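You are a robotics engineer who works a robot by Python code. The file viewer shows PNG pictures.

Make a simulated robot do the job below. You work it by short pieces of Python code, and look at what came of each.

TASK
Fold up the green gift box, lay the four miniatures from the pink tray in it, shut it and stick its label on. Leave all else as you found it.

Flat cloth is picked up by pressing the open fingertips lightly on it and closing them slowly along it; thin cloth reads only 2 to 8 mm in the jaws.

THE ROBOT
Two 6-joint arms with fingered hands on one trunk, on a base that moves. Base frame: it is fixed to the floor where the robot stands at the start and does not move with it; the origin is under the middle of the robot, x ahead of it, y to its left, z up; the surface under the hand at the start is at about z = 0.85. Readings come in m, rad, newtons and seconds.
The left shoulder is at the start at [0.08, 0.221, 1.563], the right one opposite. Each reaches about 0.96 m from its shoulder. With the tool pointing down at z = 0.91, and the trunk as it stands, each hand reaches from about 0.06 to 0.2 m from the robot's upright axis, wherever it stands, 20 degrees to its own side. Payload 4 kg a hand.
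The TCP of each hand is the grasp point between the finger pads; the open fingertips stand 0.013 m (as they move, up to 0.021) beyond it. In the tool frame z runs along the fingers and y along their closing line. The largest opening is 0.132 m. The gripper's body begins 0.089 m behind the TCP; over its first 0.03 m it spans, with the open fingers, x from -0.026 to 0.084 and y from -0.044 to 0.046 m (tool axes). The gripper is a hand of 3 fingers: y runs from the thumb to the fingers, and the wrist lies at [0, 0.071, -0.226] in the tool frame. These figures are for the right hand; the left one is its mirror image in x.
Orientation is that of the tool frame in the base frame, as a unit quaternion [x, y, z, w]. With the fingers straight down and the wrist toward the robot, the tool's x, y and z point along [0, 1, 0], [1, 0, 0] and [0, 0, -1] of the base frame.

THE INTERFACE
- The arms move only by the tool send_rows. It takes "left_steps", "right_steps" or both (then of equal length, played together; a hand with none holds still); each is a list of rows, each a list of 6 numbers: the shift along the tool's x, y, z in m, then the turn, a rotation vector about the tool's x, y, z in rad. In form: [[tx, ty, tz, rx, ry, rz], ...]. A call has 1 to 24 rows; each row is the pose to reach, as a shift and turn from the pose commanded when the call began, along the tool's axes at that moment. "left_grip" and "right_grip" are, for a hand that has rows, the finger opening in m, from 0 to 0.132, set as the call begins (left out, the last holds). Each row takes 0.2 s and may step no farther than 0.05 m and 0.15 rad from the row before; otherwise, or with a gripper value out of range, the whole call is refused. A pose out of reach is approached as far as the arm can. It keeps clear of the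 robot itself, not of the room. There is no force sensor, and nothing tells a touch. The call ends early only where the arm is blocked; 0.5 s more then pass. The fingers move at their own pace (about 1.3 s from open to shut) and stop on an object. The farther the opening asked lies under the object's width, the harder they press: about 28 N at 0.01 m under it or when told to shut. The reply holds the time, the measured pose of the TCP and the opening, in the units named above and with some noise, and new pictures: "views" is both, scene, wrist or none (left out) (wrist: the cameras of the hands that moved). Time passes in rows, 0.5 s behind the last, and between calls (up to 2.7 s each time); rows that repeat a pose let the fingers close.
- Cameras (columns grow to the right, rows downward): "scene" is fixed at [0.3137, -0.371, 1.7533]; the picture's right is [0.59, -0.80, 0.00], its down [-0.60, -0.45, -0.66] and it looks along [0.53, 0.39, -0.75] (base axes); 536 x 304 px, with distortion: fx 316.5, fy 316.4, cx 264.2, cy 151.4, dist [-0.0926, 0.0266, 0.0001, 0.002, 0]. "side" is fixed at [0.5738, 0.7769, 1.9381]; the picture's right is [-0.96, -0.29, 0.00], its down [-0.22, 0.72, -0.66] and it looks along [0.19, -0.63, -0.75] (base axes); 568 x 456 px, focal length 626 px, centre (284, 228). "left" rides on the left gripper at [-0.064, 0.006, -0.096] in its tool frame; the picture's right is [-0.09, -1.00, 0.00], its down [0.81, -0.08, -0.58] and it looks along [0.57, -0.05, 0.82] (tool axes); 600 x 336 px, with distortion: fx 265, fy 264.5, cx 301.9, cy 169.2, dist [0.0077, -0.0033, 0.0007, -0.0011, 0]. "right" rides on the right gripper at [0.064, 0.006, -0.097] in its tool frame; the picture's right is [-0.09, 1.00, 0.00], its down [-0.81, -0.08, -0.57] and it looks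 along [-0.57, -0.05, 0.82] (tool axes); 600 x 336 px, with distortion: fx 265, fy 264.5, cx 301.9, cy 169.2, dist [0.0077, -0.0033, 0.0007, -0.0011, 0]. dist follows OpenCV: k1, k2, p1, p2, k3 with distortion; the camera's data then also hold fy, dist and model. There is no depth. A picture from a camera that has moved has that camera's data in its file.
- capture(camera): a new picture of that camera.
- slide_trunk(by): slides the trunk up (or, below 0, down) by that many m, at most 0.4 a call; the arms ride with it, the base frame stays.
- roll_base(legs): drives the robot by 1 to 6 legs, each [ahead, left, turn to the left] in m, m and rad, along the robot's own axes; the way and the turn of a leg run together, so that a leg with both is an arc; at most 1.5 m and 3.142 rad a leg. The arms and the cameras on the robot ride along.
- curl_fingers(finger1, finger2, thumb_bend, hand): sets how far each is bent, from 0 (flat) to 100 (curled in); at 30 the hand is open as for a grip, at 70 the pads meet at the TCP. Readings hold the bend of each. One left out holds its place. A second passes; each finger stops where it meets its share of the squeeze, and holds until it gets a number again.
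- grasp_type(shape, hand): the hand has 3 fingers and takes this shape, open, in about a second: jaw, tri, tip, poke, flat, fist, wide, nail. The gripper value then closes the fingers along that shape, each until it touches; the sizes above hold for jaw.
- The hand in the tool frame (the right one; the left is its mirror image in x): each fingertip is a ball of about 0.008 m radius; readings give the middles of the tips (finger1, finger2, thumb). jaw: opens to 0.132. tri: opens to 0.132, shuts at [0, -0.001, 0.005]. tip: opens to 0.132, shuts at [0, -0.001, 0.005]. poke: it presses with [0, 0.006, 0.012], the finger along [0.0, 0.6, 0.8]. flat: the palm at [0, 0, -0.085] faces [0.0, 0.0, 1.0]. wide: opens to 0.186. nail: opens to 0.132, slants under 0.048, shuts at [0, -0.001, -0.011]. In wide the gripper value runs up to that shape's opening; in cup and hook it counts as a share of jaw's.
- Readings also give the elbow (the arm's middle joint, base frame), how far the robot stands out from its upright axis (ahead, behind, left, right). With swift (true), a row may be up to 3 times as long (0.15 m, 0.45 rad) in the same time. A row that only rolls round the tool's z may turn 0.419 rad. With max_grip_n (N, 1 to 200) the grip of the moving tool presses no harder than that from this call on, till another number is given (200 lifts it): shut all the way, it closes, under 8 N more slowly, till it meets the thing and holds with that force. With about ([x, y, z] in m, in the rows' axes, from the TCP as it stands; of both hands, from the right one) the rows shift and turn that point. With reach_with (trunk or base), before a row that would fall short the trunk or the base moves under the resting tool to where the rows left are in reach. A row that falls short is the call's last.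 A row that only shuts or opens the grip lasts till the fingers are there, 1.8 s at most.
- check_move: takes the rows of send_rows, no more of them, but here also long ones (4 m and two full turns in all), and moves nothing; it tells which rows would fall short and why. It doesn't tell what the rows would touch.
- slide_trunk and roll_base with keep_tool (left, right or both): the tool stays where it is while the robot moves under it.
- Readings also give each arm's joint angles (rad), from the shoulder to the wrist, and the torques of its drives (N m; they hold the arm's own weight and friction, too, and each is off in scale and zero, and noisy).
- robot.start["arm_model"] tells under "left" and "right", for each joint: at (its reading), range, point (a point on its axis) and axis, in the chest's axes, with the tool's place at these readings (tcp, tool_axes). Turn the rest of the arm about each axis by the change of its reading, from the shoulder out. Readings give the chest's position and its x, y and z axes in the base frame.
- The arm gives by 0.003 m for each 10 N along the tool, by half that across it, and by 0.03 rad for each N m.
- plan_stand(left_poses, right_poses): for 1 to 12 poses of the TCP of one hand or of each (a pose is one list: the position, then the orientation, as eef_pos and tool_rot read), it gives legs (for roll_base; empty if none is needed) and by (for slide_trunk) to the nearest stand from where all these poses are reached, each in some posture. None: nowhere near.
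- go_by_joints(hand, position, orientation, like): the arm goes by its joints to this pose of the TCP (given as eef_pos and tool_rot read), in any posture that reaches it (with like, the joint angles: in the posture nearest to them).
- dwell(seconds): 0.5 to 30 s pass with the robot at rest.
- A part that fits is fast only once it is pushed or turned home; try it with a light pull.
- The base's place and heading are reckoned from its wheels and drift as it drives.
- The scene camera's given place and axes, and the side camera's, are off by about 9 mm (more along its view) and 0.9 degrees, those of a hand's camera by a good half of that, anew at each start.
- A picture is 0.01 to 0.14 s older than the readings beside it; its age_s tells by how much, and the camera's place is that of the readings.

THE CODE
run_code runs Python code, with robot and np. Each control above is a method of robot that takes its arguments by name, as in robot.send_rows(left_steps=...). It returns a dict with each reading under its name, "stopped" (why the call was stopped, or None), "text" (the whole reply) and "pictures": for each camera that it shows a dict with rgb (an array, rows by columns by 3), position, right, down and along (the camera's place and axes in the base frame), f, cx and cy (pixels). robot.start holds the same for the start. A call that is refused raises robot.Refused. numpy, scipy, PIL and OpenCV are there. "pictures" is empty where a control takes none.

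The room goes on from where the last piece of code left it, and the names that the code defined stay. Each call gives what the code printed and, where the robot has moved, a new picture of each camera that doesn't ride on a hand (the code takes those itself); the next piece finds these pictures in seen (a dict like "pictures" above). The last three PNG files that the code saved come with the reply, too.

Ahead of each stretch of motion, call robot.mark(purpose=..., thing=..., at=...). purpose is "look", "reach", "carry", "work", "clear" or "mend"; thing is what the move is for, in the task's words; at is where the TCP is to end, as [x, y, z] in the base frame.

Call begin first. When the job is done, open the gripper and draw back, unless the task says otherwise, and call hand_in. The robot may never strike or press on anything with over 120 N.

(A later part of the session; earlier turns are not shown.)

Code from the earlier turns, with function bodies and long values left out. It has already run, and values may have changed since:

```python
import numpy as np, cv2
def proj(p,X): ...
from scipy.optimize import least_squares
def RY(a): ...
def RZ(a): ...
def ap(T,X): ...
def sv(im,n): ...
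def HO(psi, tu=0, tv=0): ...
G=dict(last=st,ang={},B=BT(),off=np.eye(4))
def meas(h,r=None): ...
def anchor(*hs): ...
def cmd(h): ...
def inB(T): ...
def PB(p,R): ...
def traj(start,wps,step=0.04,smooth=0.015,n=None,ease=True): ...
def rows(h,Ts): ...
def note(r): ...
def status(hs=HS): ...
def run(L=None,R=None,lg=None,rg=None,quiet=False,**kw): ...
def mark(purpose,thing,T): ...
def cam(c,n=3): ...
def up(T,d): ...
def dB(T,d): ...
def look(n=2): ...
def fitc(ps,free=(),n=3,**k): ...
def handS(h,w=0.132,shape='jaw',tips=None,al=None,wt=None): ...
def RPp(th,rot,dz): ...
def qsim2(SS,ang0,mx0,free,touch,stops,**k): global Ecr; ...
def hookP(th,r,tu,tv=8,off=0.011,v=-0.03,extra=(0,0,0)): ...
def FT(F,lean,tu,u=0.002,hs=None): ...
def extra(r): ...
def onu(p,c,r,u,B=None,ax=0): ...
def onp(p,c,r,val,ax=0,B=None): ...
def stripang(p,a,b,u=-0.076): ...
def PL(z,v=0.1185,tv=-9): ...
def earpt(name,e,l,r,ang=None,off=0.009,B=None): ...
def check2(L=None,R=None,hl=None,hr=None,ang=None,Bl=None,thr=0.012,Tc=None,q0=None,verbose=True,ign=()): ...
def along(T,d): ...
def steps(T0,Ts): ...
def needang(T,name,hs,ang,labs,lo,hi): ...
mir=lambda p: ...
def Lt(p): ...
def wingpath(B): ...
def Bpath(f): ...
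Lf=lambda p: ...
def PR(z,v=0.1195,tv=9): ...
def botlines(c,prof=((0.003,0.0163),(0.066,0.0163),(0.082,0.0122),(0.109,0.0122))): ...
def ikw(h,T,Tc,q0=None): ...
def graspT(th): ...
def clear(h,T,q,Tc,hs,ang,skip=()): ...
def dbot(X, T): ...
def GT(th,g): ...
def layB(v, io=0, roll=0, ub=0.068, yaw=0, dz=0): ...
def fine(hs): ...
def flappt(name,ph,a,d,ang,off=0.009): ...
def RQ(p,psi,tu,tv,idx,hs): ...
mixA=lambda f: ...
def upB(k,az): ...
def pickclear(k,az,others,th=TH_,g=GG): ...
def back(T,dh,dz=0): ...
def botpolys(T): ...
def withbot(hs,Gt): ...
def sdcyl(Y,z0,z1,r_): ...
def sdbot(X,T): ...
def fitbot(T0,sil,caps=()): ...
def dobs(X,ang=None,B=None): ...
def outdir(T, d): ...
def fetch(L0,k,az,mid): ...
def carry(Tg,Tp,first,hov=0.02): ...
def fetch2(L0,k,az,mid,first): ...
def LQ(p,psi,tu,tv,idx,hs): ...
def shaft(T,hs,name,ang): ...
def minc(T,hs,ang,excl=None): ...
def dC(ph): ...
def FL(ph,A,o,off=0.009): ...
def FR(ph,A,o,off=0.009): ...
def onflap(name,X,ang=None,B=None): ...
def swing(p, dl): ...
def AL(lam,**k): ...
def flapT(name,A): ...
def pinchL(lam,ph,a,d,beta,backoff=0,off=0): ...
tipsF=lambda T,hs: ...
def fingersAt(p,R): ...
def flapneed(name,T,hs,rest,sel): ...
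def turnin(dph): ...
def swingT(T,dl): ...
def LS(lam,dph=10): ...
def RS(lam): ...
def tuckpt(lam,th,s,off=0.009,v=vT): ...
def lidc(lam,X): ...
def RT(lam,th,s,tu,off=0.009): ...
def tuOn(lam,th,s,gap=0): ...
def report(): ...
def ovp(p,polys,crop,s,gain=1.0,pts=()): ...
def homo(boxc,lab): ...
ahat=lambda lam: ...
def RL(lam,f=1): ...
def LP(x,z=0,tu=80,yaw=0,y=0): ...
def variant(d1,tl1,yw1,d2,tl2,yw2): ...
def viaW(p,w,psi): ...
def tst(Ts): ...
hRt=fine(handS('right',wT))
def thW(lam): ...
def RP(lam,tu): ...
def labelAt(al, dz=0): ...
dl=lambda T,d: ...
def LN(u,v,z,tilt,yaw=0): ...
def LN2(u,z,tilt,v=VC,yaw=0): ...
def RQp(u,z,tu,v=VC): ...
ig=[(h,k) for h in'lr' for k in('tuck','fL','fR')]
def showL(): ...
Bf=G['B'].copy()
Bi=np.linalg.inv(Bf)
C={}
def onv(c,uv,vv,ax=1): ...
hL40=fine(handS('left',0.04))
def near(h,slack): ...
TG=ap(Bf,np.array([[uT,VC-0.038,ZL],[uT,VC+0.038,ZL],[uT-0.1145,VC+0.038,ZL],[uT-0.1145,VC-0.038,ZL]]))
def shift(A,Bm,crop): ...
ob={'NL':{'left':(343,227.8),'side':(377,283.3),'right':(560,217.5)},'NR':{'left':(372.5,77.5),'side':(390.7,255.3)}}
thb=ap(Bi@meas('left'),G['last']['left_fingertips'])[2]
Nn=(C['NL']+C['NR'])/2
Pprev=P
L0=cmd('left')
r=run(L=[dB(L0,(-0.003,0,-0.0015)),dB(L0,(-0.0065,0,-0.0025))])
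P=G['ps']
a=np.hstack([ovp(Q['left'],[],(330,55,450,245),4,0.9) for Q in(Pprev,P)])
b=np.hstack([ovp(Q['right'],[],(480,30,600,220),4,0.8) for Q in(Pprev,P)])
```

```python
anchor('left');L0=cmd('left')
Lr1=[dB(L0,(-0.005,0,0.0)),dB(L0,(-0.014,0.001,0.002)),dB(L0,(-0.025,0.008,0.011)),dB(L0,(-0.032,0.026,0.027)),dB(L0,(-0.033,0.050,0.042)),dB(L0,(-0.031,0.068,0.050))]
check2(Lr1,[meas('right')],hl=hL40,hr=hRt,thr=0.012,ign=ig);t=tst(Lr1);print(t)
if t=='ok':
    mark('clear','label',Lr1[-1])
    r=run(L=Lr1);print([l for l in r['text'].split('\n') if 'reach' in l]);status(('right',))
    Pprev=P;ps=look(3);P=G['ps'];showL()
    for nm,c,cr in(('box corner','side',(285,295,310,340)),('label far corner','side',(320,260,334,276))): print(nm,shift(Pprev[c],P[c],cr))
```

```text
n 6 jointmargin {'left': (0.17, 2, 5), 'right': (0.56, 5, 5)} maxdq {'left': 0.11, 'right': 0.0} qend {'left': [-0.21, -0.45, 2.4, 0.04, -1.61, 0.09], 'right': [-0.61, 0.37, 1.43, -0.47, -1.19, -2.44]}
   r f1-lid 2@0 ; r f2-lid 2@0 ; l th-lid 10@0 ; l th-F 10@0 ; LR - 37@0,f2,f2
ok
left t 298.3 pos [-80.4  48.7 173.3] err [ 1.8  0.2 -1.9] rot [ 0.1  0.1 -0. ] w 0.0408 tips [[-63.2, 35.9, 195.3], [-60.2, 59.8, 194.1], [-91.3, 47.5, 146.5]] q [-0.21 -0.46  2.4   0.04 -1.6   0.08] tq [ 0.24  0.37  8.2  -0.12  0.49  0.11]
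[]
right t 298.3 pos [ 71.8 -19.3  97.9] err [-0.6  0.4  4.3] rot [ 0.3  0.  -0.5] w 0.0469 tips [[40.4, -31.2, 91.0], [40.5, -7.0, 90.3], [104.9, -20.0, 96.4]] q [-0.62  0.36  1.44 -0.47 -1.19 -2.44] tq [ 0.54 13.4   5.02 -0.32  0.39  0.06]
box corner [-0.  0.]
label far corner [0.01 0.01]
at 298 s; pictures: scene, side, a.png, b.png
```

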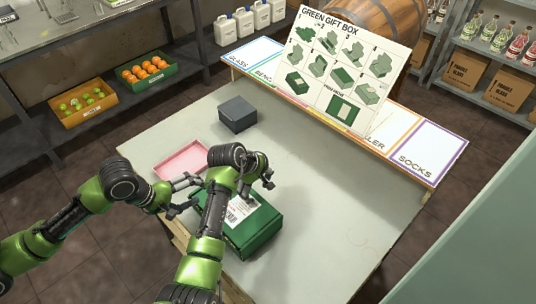

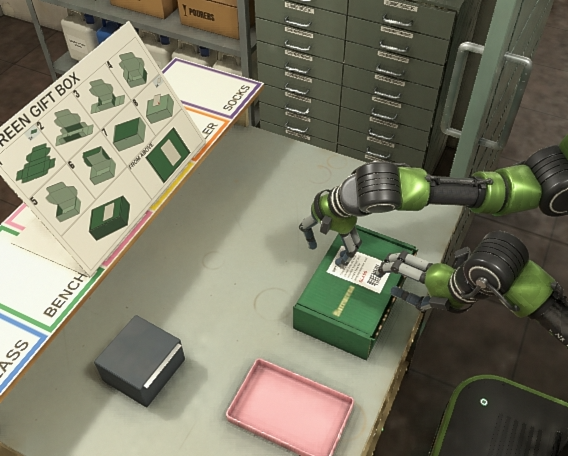

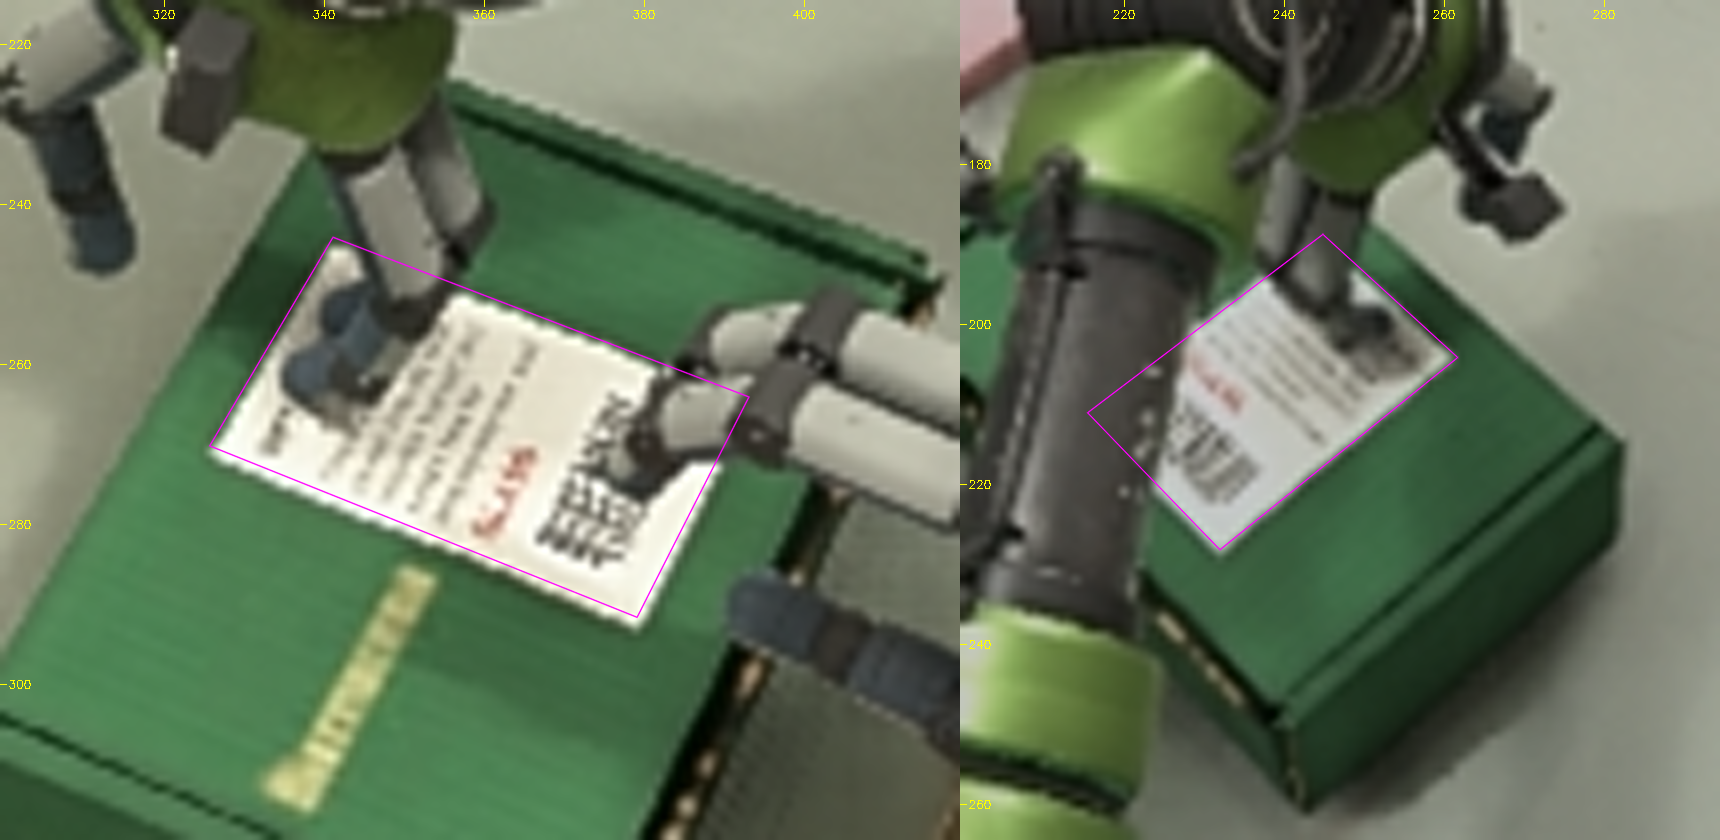

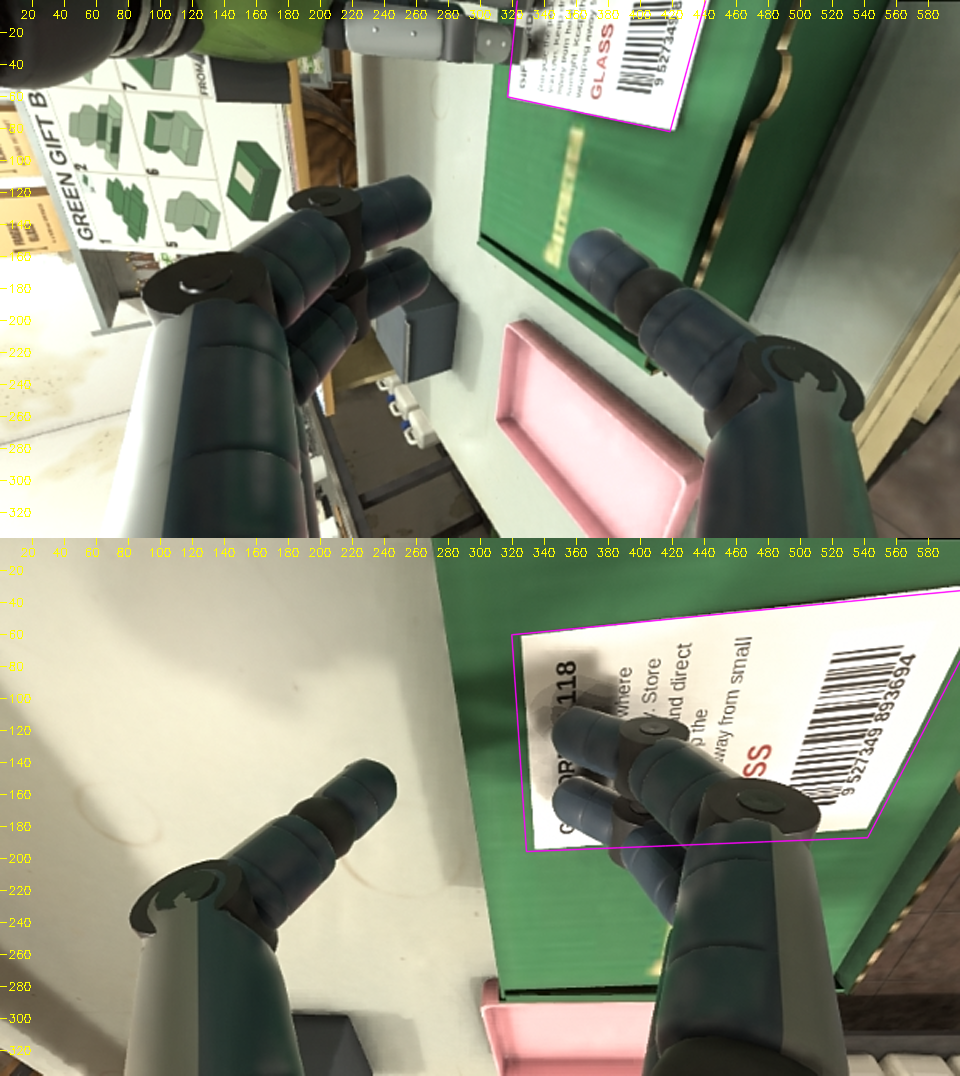

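```python
anchor('left');L0=cmd('left');R0=cmd('right');Rr=inB(L0)[:3,:3];hL10=fine(handS('left',0.10))
LE=PB((-0.030,0.215,0.205),RZ(14)@RY(-8)@Rr)
Lr=traj(L0,[PB((-0.066,0.12,0.195),RZ(6)@RY(-3)@Rr),LE],n=7,smooth=0.03)
Rp=[RQp(0.042,0.093,4),RQp(0.034,0.101,5),RQp(0.016,0.103,6),RQp(0.002,0.098,6),RQp(-0.001,0.090,6),RQp(-0.001,0.0858,6),RQp(-0.001,0.085,6),RQp(-0.001,0.0848,6),
    RQp(-0.001,0.093,6),RQp(-0.009,0.101,6),RQp(-0.025,0.102,7),RQp(-0.038,0.097,7),RQp(-0.040,0.089,7),RQp(-0.040,0.0848,7),RQp(-0.040,0.0838,7)]
Lrf=Lr+[Lr[-1]]*(len(Rp)-len(Lr));print(steps(L0,Lr),steps(R0,Rp))
check2(Lrf,Rp,hl=hL10,hr=hRt,thr=0.02,ign=ig)
t=robot.check_move(left_steps=rows('left',Lrf),right_steps=rows('right',Rp))['text'].split('\n')[0];print(t)
if 'every row' in t:
    mark('work','label',Rp[-1])
    r=run(Lrf,Rp,lg=0.10);print([l for l in r['text'].split('\n') if 'reach' in l])
    Pprev=P;ps=look(3);P=G['ps'];showL()
    for nm,c,cr in(('box corner','side',(285,295,310,340)),('label far corner','side',(320,260,334,276))): print(nm,shift(Pprev[c],P[c],cr))
```

```text
(np.float64(0.0296), 0.048) (np.float64(0.0183), 0.017)
n 15 jointmargin {'left': (0.15, 2, 1), 'right': (0.54, 5, 0)} maxdq {'left': 0.1, 'right': 0.07} qend {'left': [0.33, -0.32, 2.33, 0.15, -1.56, -0.19], 'right': [-0.74, 0.17, 1.67, -0.57, -1.25, -2.35]}
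   r f1-lid -5@14 ; r f2-lid -5@14 ; r th-lid 4@7 ; r th-B 12@7 ; LR - 56@0,f1,wrist
every row is in reach
left t 302.0 pos [-29.7 212.5 206.6] err [ 0.3 -2.5  1.6] rot [ 0.1 -0.2  0.1] w 0.0989 tips [[-2.2, 205.9, 258.7], [-4.0, 229.4, 258.6], [-48.2, 207.2, 150.7]] q [ 0.33 -0.34  2.35  0.15 -1.55 -0.2 ] tq [0.62 2.56 8.07 0.11 0.51 0.08]
right t 302.0 pos [ -9.3 -19.2  95.7] err [0.7 0.5 3.2] rot [ 0.   0.2 -0.1] w 0.0463 tips [[-39.4, -30.6, 87.4], [-38.9, -7.1, 87.7], [23.8, -19.7, 95.8]] q [-0.74  0.17  1.69 -0.57 -1.27 -2.36] tq [0.71 9.78 4.11 0.02 0.2  0.13]
[]
box corner [-0.38 -0.01]
label far corner [ 0.03 -0.13]
at 302 s; pictures: scene, side, a.png, b.png
```

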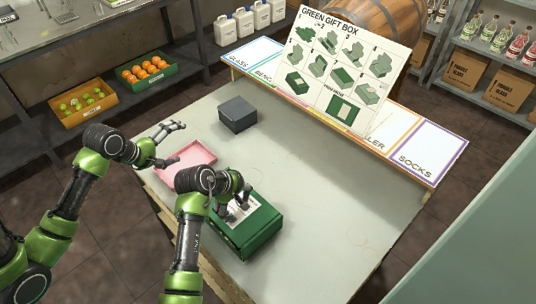

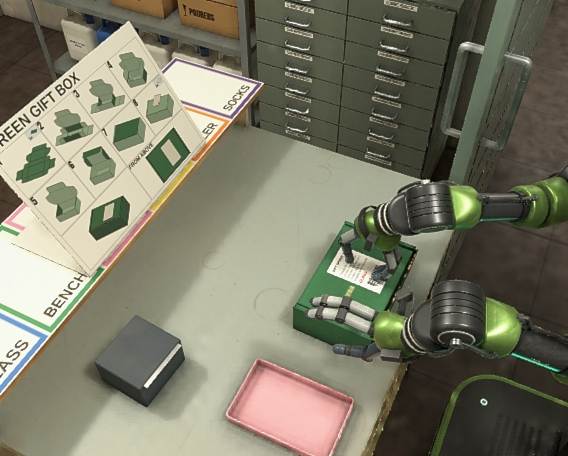

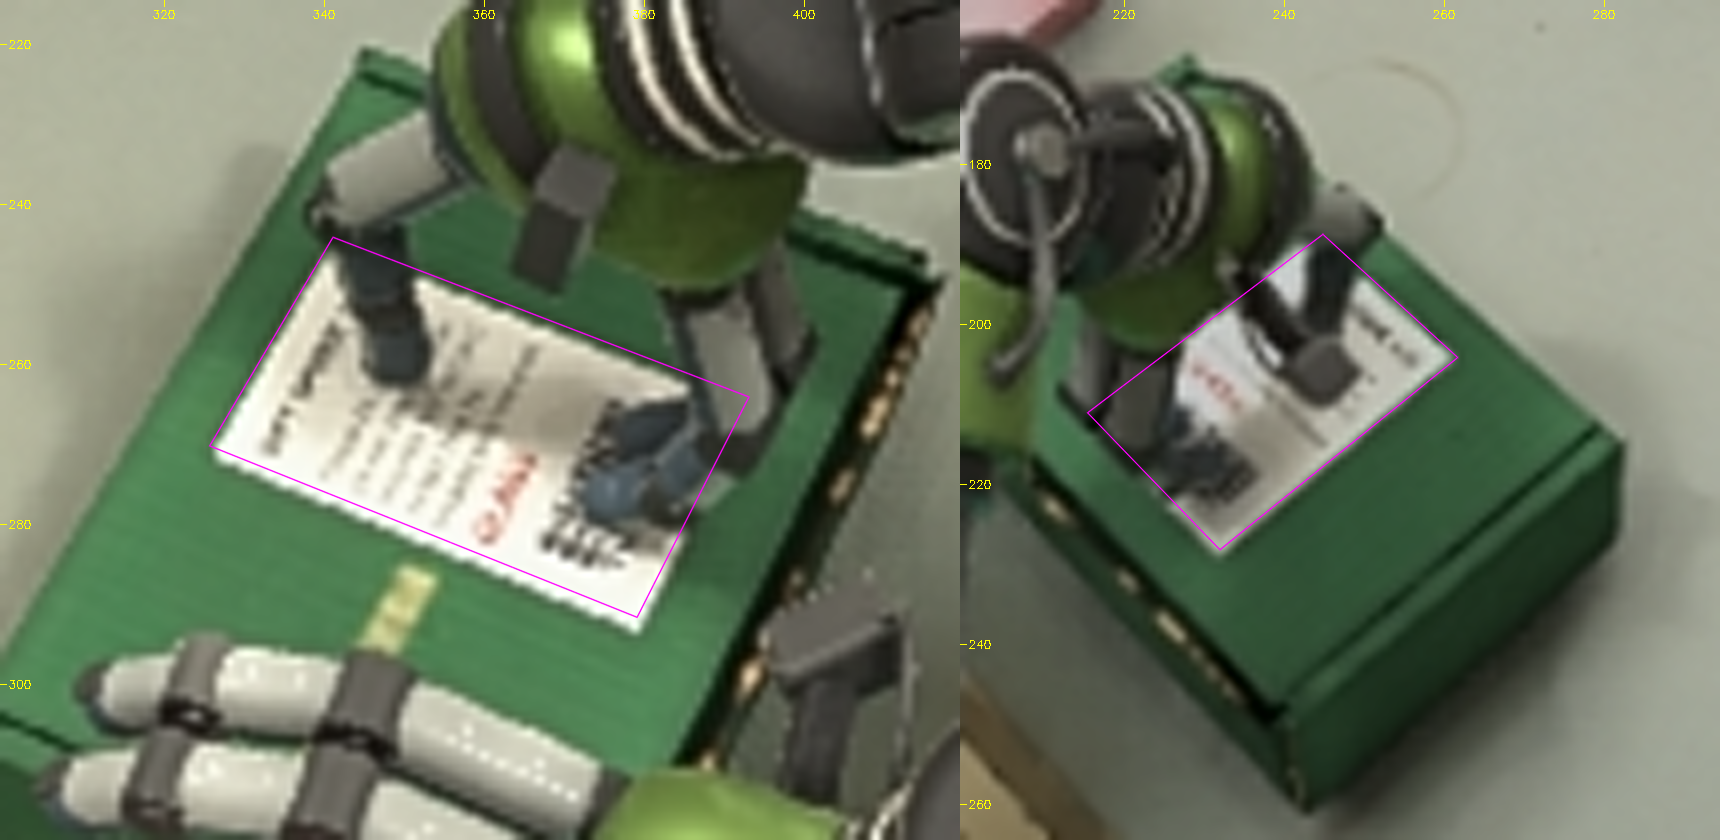

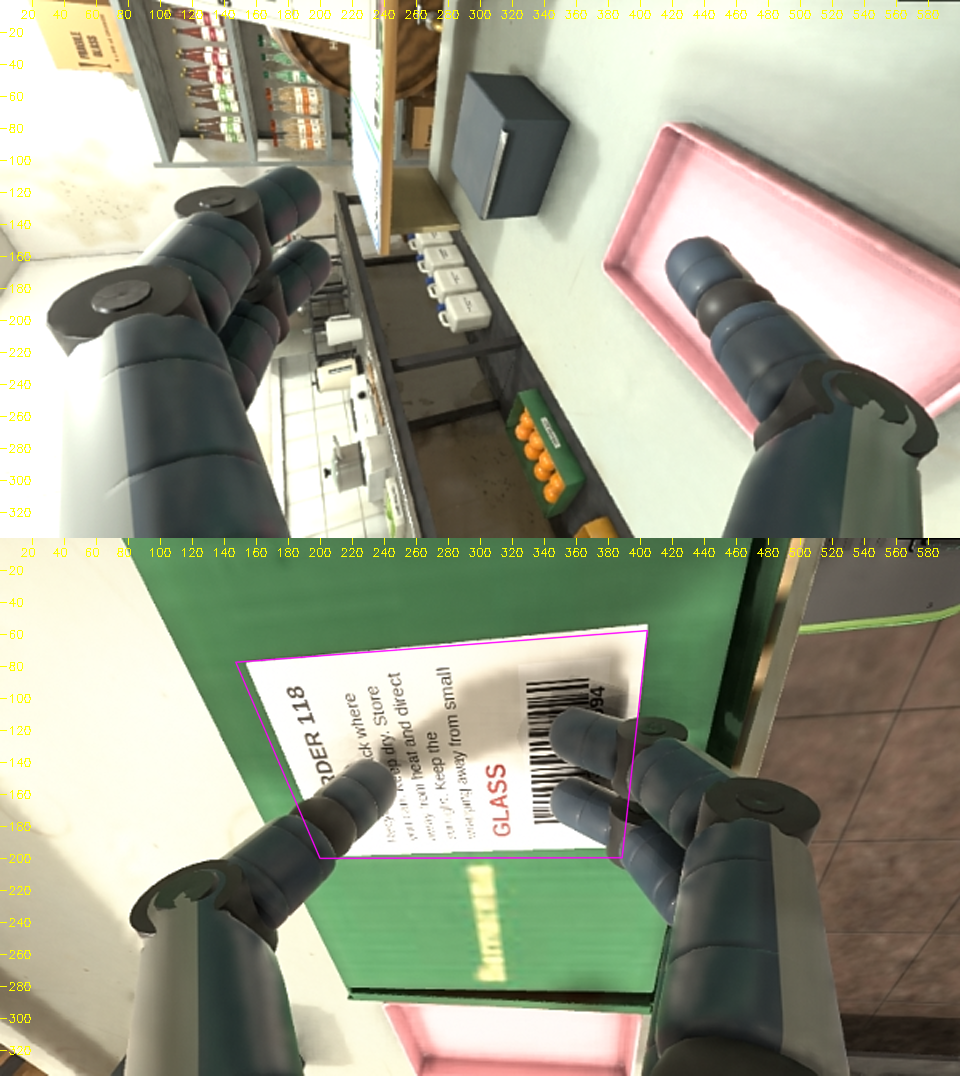

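```python
R0=cmd('right');hR10=fine(handS('right',0.10))
Ra_=[up(R0,0.010),dB(R0,(0,-0.003,0.028)),dB(R0,(0,-0.012,0.048))]
RE=PB((-0.010,-0.215,0.225),HO(168,10,6))
Rb_=traj(Ra_[-1],[dB(R0,(0,-0.08,0.10)),RE],n=7,smooth=0.03)
print(steps(R0,Ra_+Rb_));check2(None,Ra_+Rb_,hl=hL10,hr=hR10,thr=0.02,ign=ig)
t=robot.check_move(right_steps=rows('right',Ra_+Rb_))['text'].split('\n')[0];print(t)
if 'every row' in t:
    mark('clear','label',RE)
    r=run(R=Ra_,quiet=True);pc_=cam('right',2)
    r=run(R=Rb_,rg=0.10);print([l for l in r['text'].split('\n') if 'reach' in l])
    ps=look(4);P=G['ps']
    sv(ovp(pc_,[],(0,0,600,336),2.4,0.9),'c.png')
    a=ovp(P['side'],[],(270,205,440,375),5,1.2);b=ovp(P['scene'],[],(170,155,300,275),850/120,1.1);h=min(a.shape[0],b.shape[0]);sv(np.hstack([a[:h],b[:h]]),'a.png')
    sv(np.vstack([ovp(P['left'],[],(0,0,600,336),1.6,1.0),ovp(P['right'],[],(0,0,600,336),1.6,1.0)]),'b.png')
```

```text
(np.float64(0.034), 0.07)
n 10 jointmargin {'left': (0.23, 2, 0), 'right': (0.29, 2, 9)} maxdq {'left': 0.0, 'right': 0.09} qend {'left': [0.33, -0.32, 2.33, 0.15, -1.56, -0.19], 'right': [-0.29, 0.01, 2.27, -0.3, -1.48, -2.65]}
   r f1-lid 2@0 ; r f2-lid 2@0 ; r f1-F 10@0 ; r f2-F 11@0 ; r th-lid 17@0 ; LR - 97@0,cam,wrist
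every row is in reach
right t 305.9 pos [ -10.4 -213.6  227.6] err [-0.4  1.4  2.6] rot [ 0.1  0.1 -0.2] w 0.1 tips [[-68.2, -211.2, 212.6], [-63.2, -187.9, 215.9], [45.7, -226.0, 231.6]] q [-0.31  0.    2.29 -0.31 -1.49 -2.64] tq [ 0.26  7.58  5.85 -0.29  0.64  0.05]
[]
at 306 s; pictures: scene, side, c.png, a.png, b.png
```

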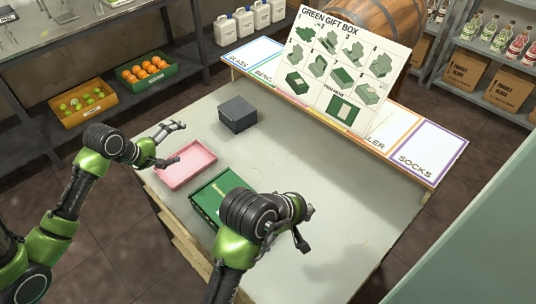

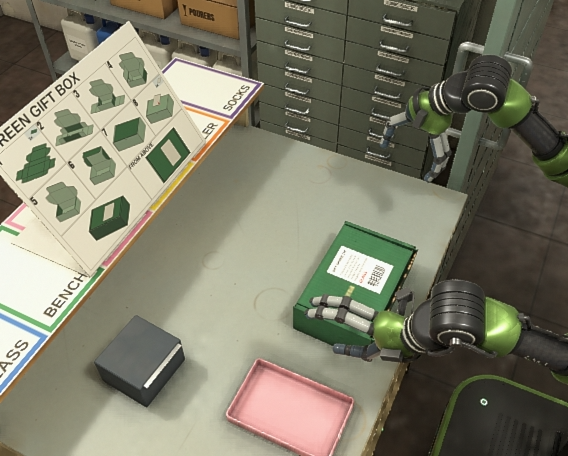

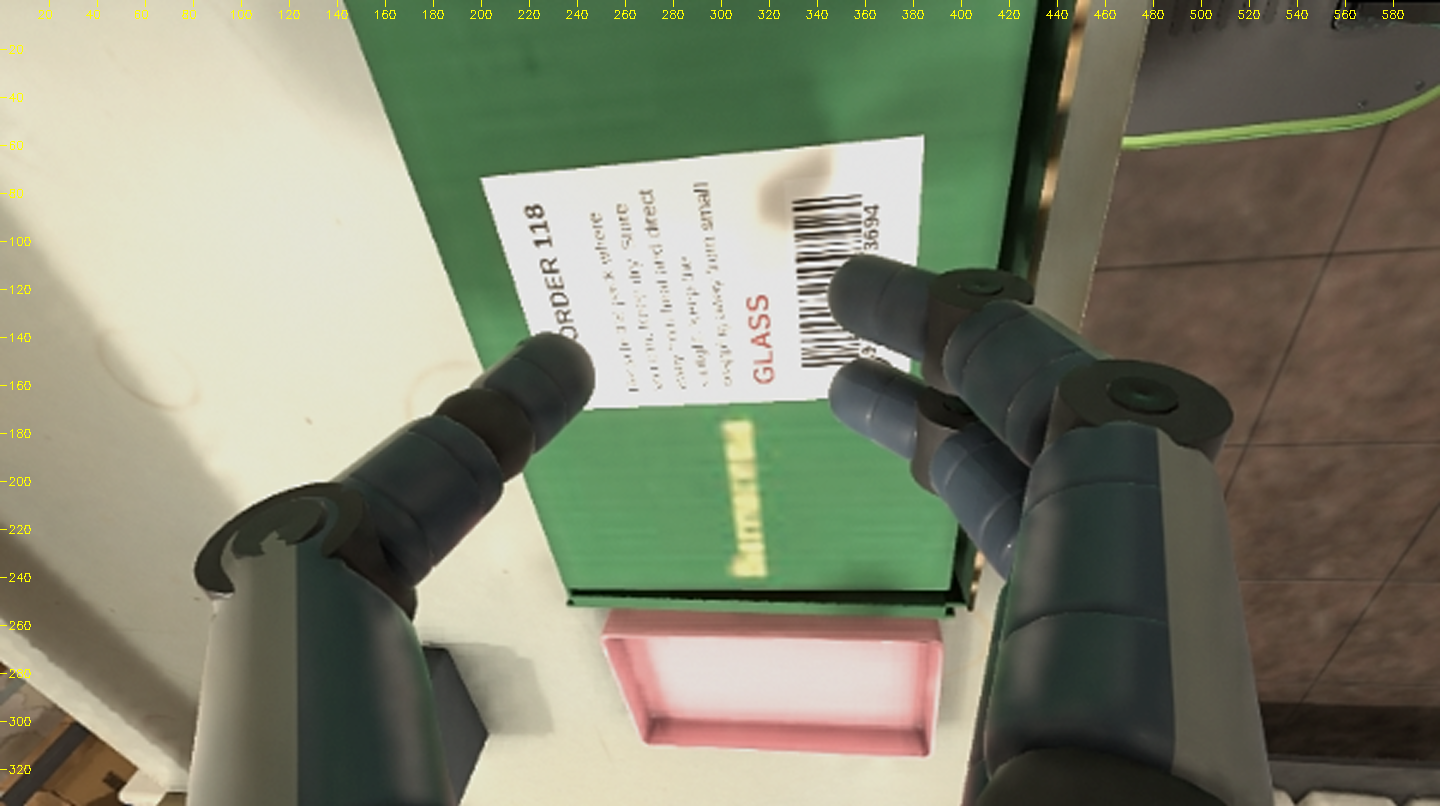

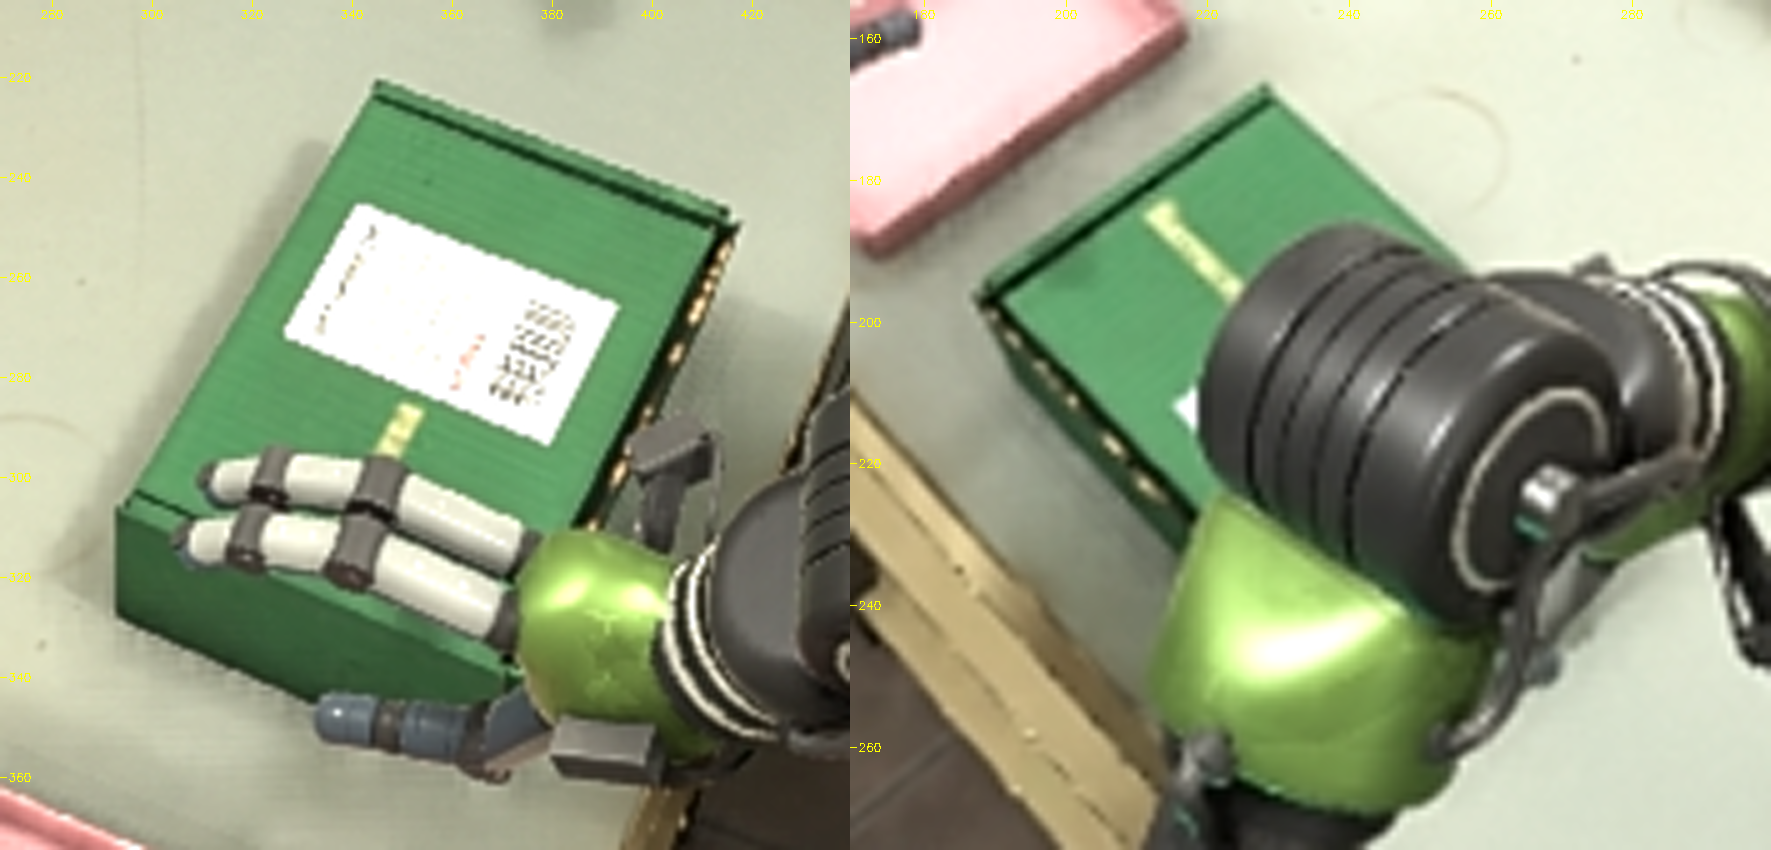

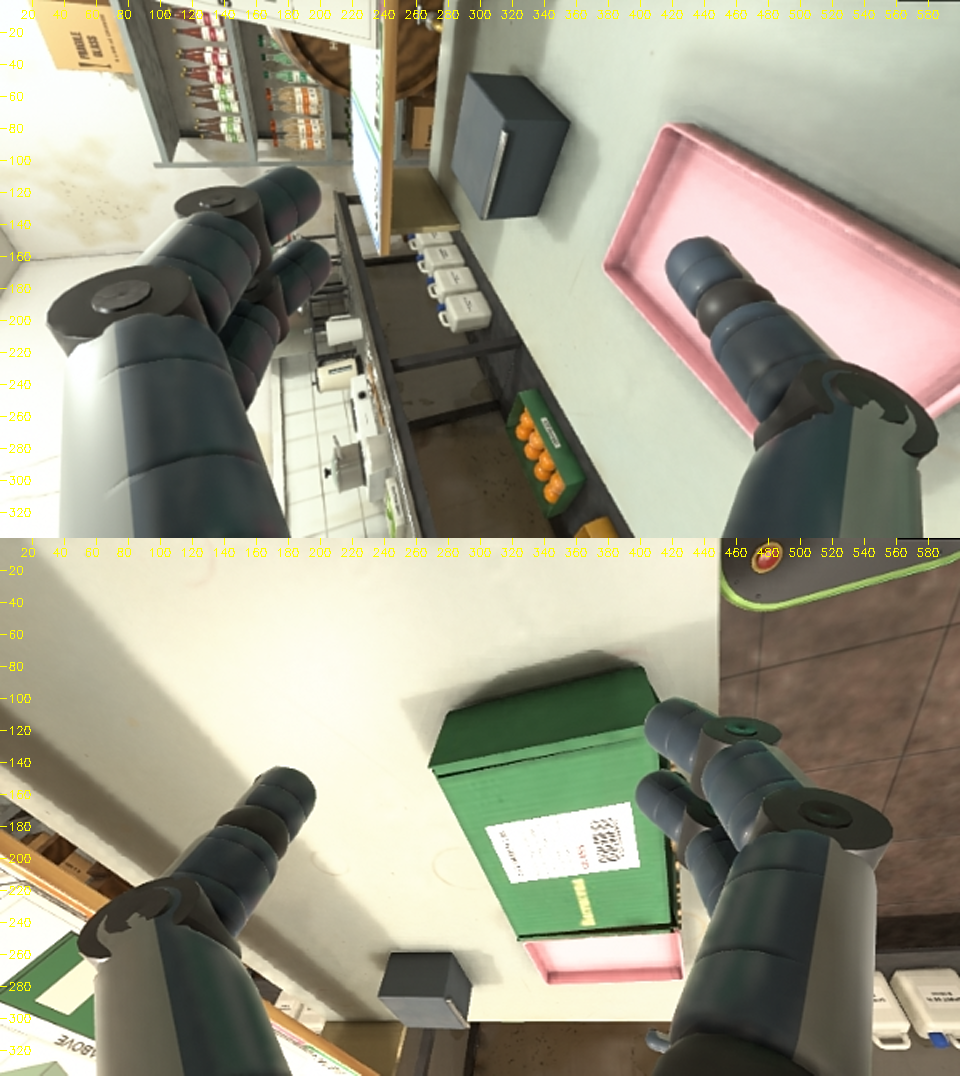

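```python
Pprev=P;r=note(robot.dwell(seconds=5));ps=look(4);P=G['ps']
fitc(ps,('F',),n=2,skip=('tuck','fL','fR'));Bf=G['B'].copy();Bi=np.linalg.inv(Bf)
for nm,c,cr in(('label side','side',(322,240,398,296)),('label right cam','right',(295,160,405,222)),('lid front R corner','side',(395,240,425,275))): print(nm,shift(Pprev[c],P[c],cr))
ob={'FR':{'side':(341.3,244.8),'right':(303.3,179.5)},'FL':{'side':(326,271.5),'right':(319.5,215.8)},'NL':{'side':(379.5,293.7),'right':(399.5,205.2)},'NR':{'side':(393.8,265),'right':(394.2,165)}}
for k,o in ob.items():
    s=least_squares(lambda X:np.concatenate([proj(P[c],ap(Bf,X[None]))[0]-o[c] for c in o]),[0,0.0,0.08]);C[k]=s.x;print(k,np.round(s.x*1000,1),np.round(s.fun,1))
print('centre',np.round(np.mean([C[k] for k in ob],0)*1000,1))
s0=robot.start['pictures']
sv(np.vstack([np.hstack([s0['side']['rgb'],P['side']['rgb']]),np.pad(np.hstack([s0['scene']['rgb'],P['scene']['rgb']]),((0,0),(0,64),(0,0)))]).astype(np.uint8),'a.png')
sv(ovp(P['right'],[],(255,70,445,265),5,1.0),'b.png')
```

```text
fit: shift [-34.8  90.4   0. ] rot [ 0.    0.   -0.68] {'F': (85.7, 39)} med 0.36 355
fit: shift [-34.8  90.4   0. ] rot [ 0.    0.   -0.68] {'F': (85.7, 39)} med 0.35 355
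label side [-0. -0.]
label right cam [-0.33  0.07]
lid front R corner [0.   0.01]
FR [ 56.8 -56.8  80.4] [ 0.2  0.1 -0.1  0. ]
FL [57.  21.  81.4] [-0.1 -0.1  0.1 -0. ]
NL [-57.   20.6  77.4] [-0.4 -0.2  0.3 -0.1]
NR [-57.6 -57.2  79. ] [-0.3 -0.1  0.2 -0.1]
centre [ -0.2 -18.1  79.6]
at 311 s; pictures: scene, side, a.png, b.png
```

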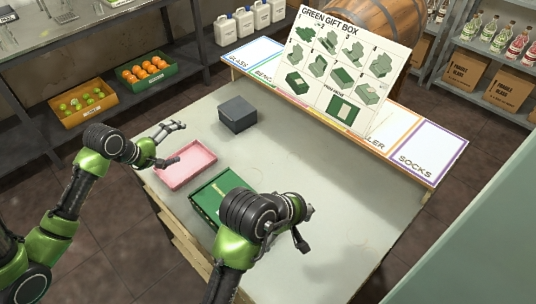

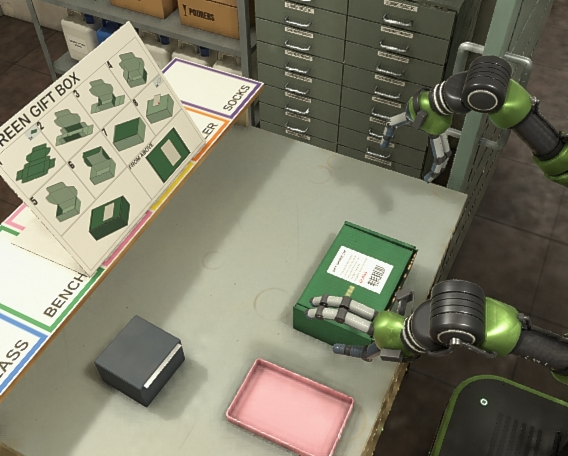

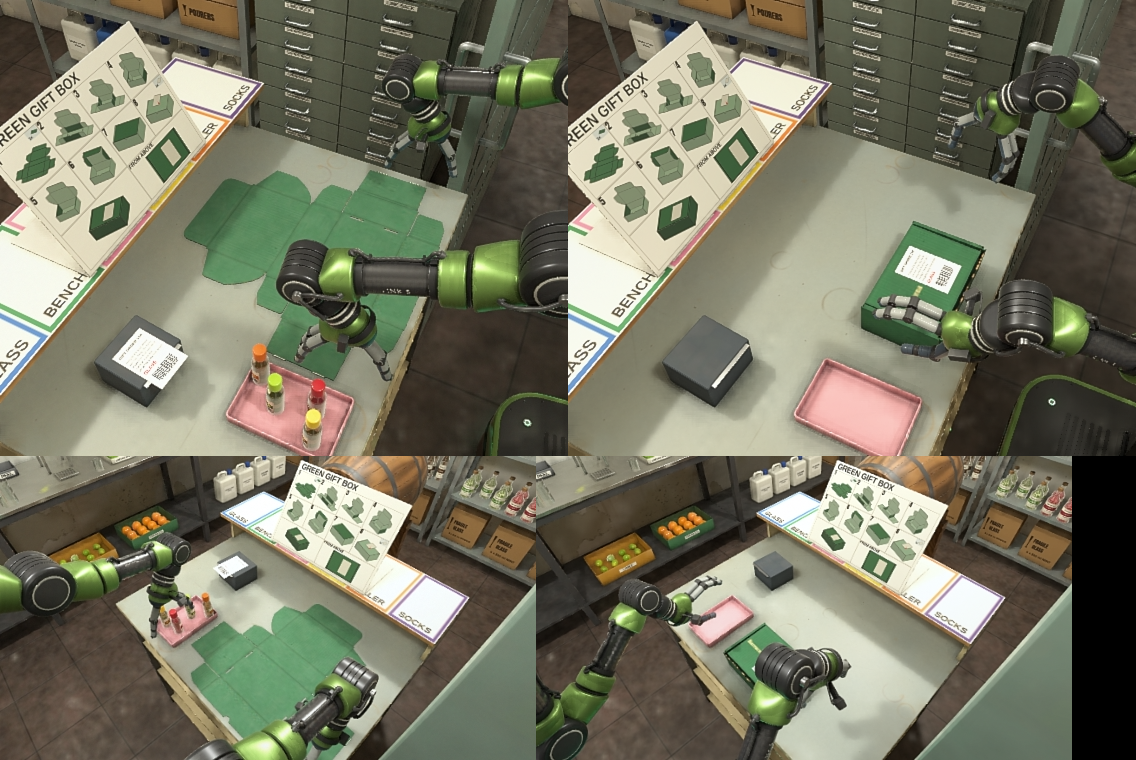

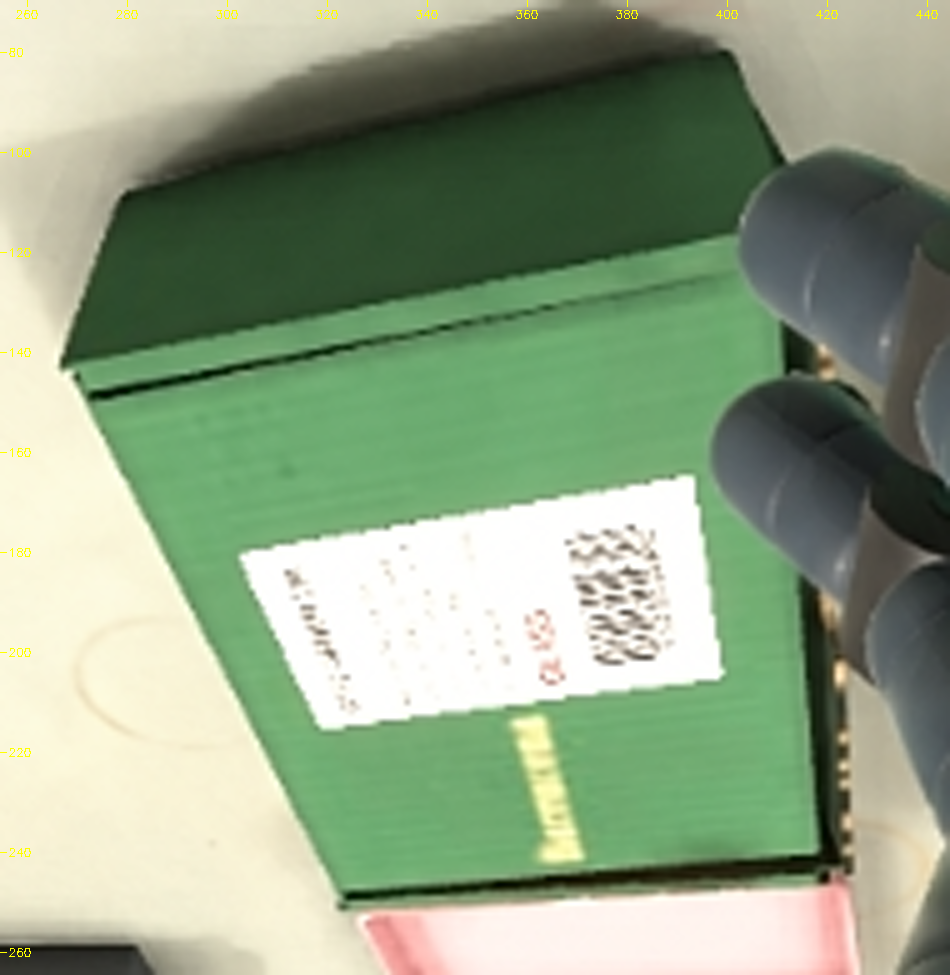

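Request:
hand_in()

```text
Handed in.
```

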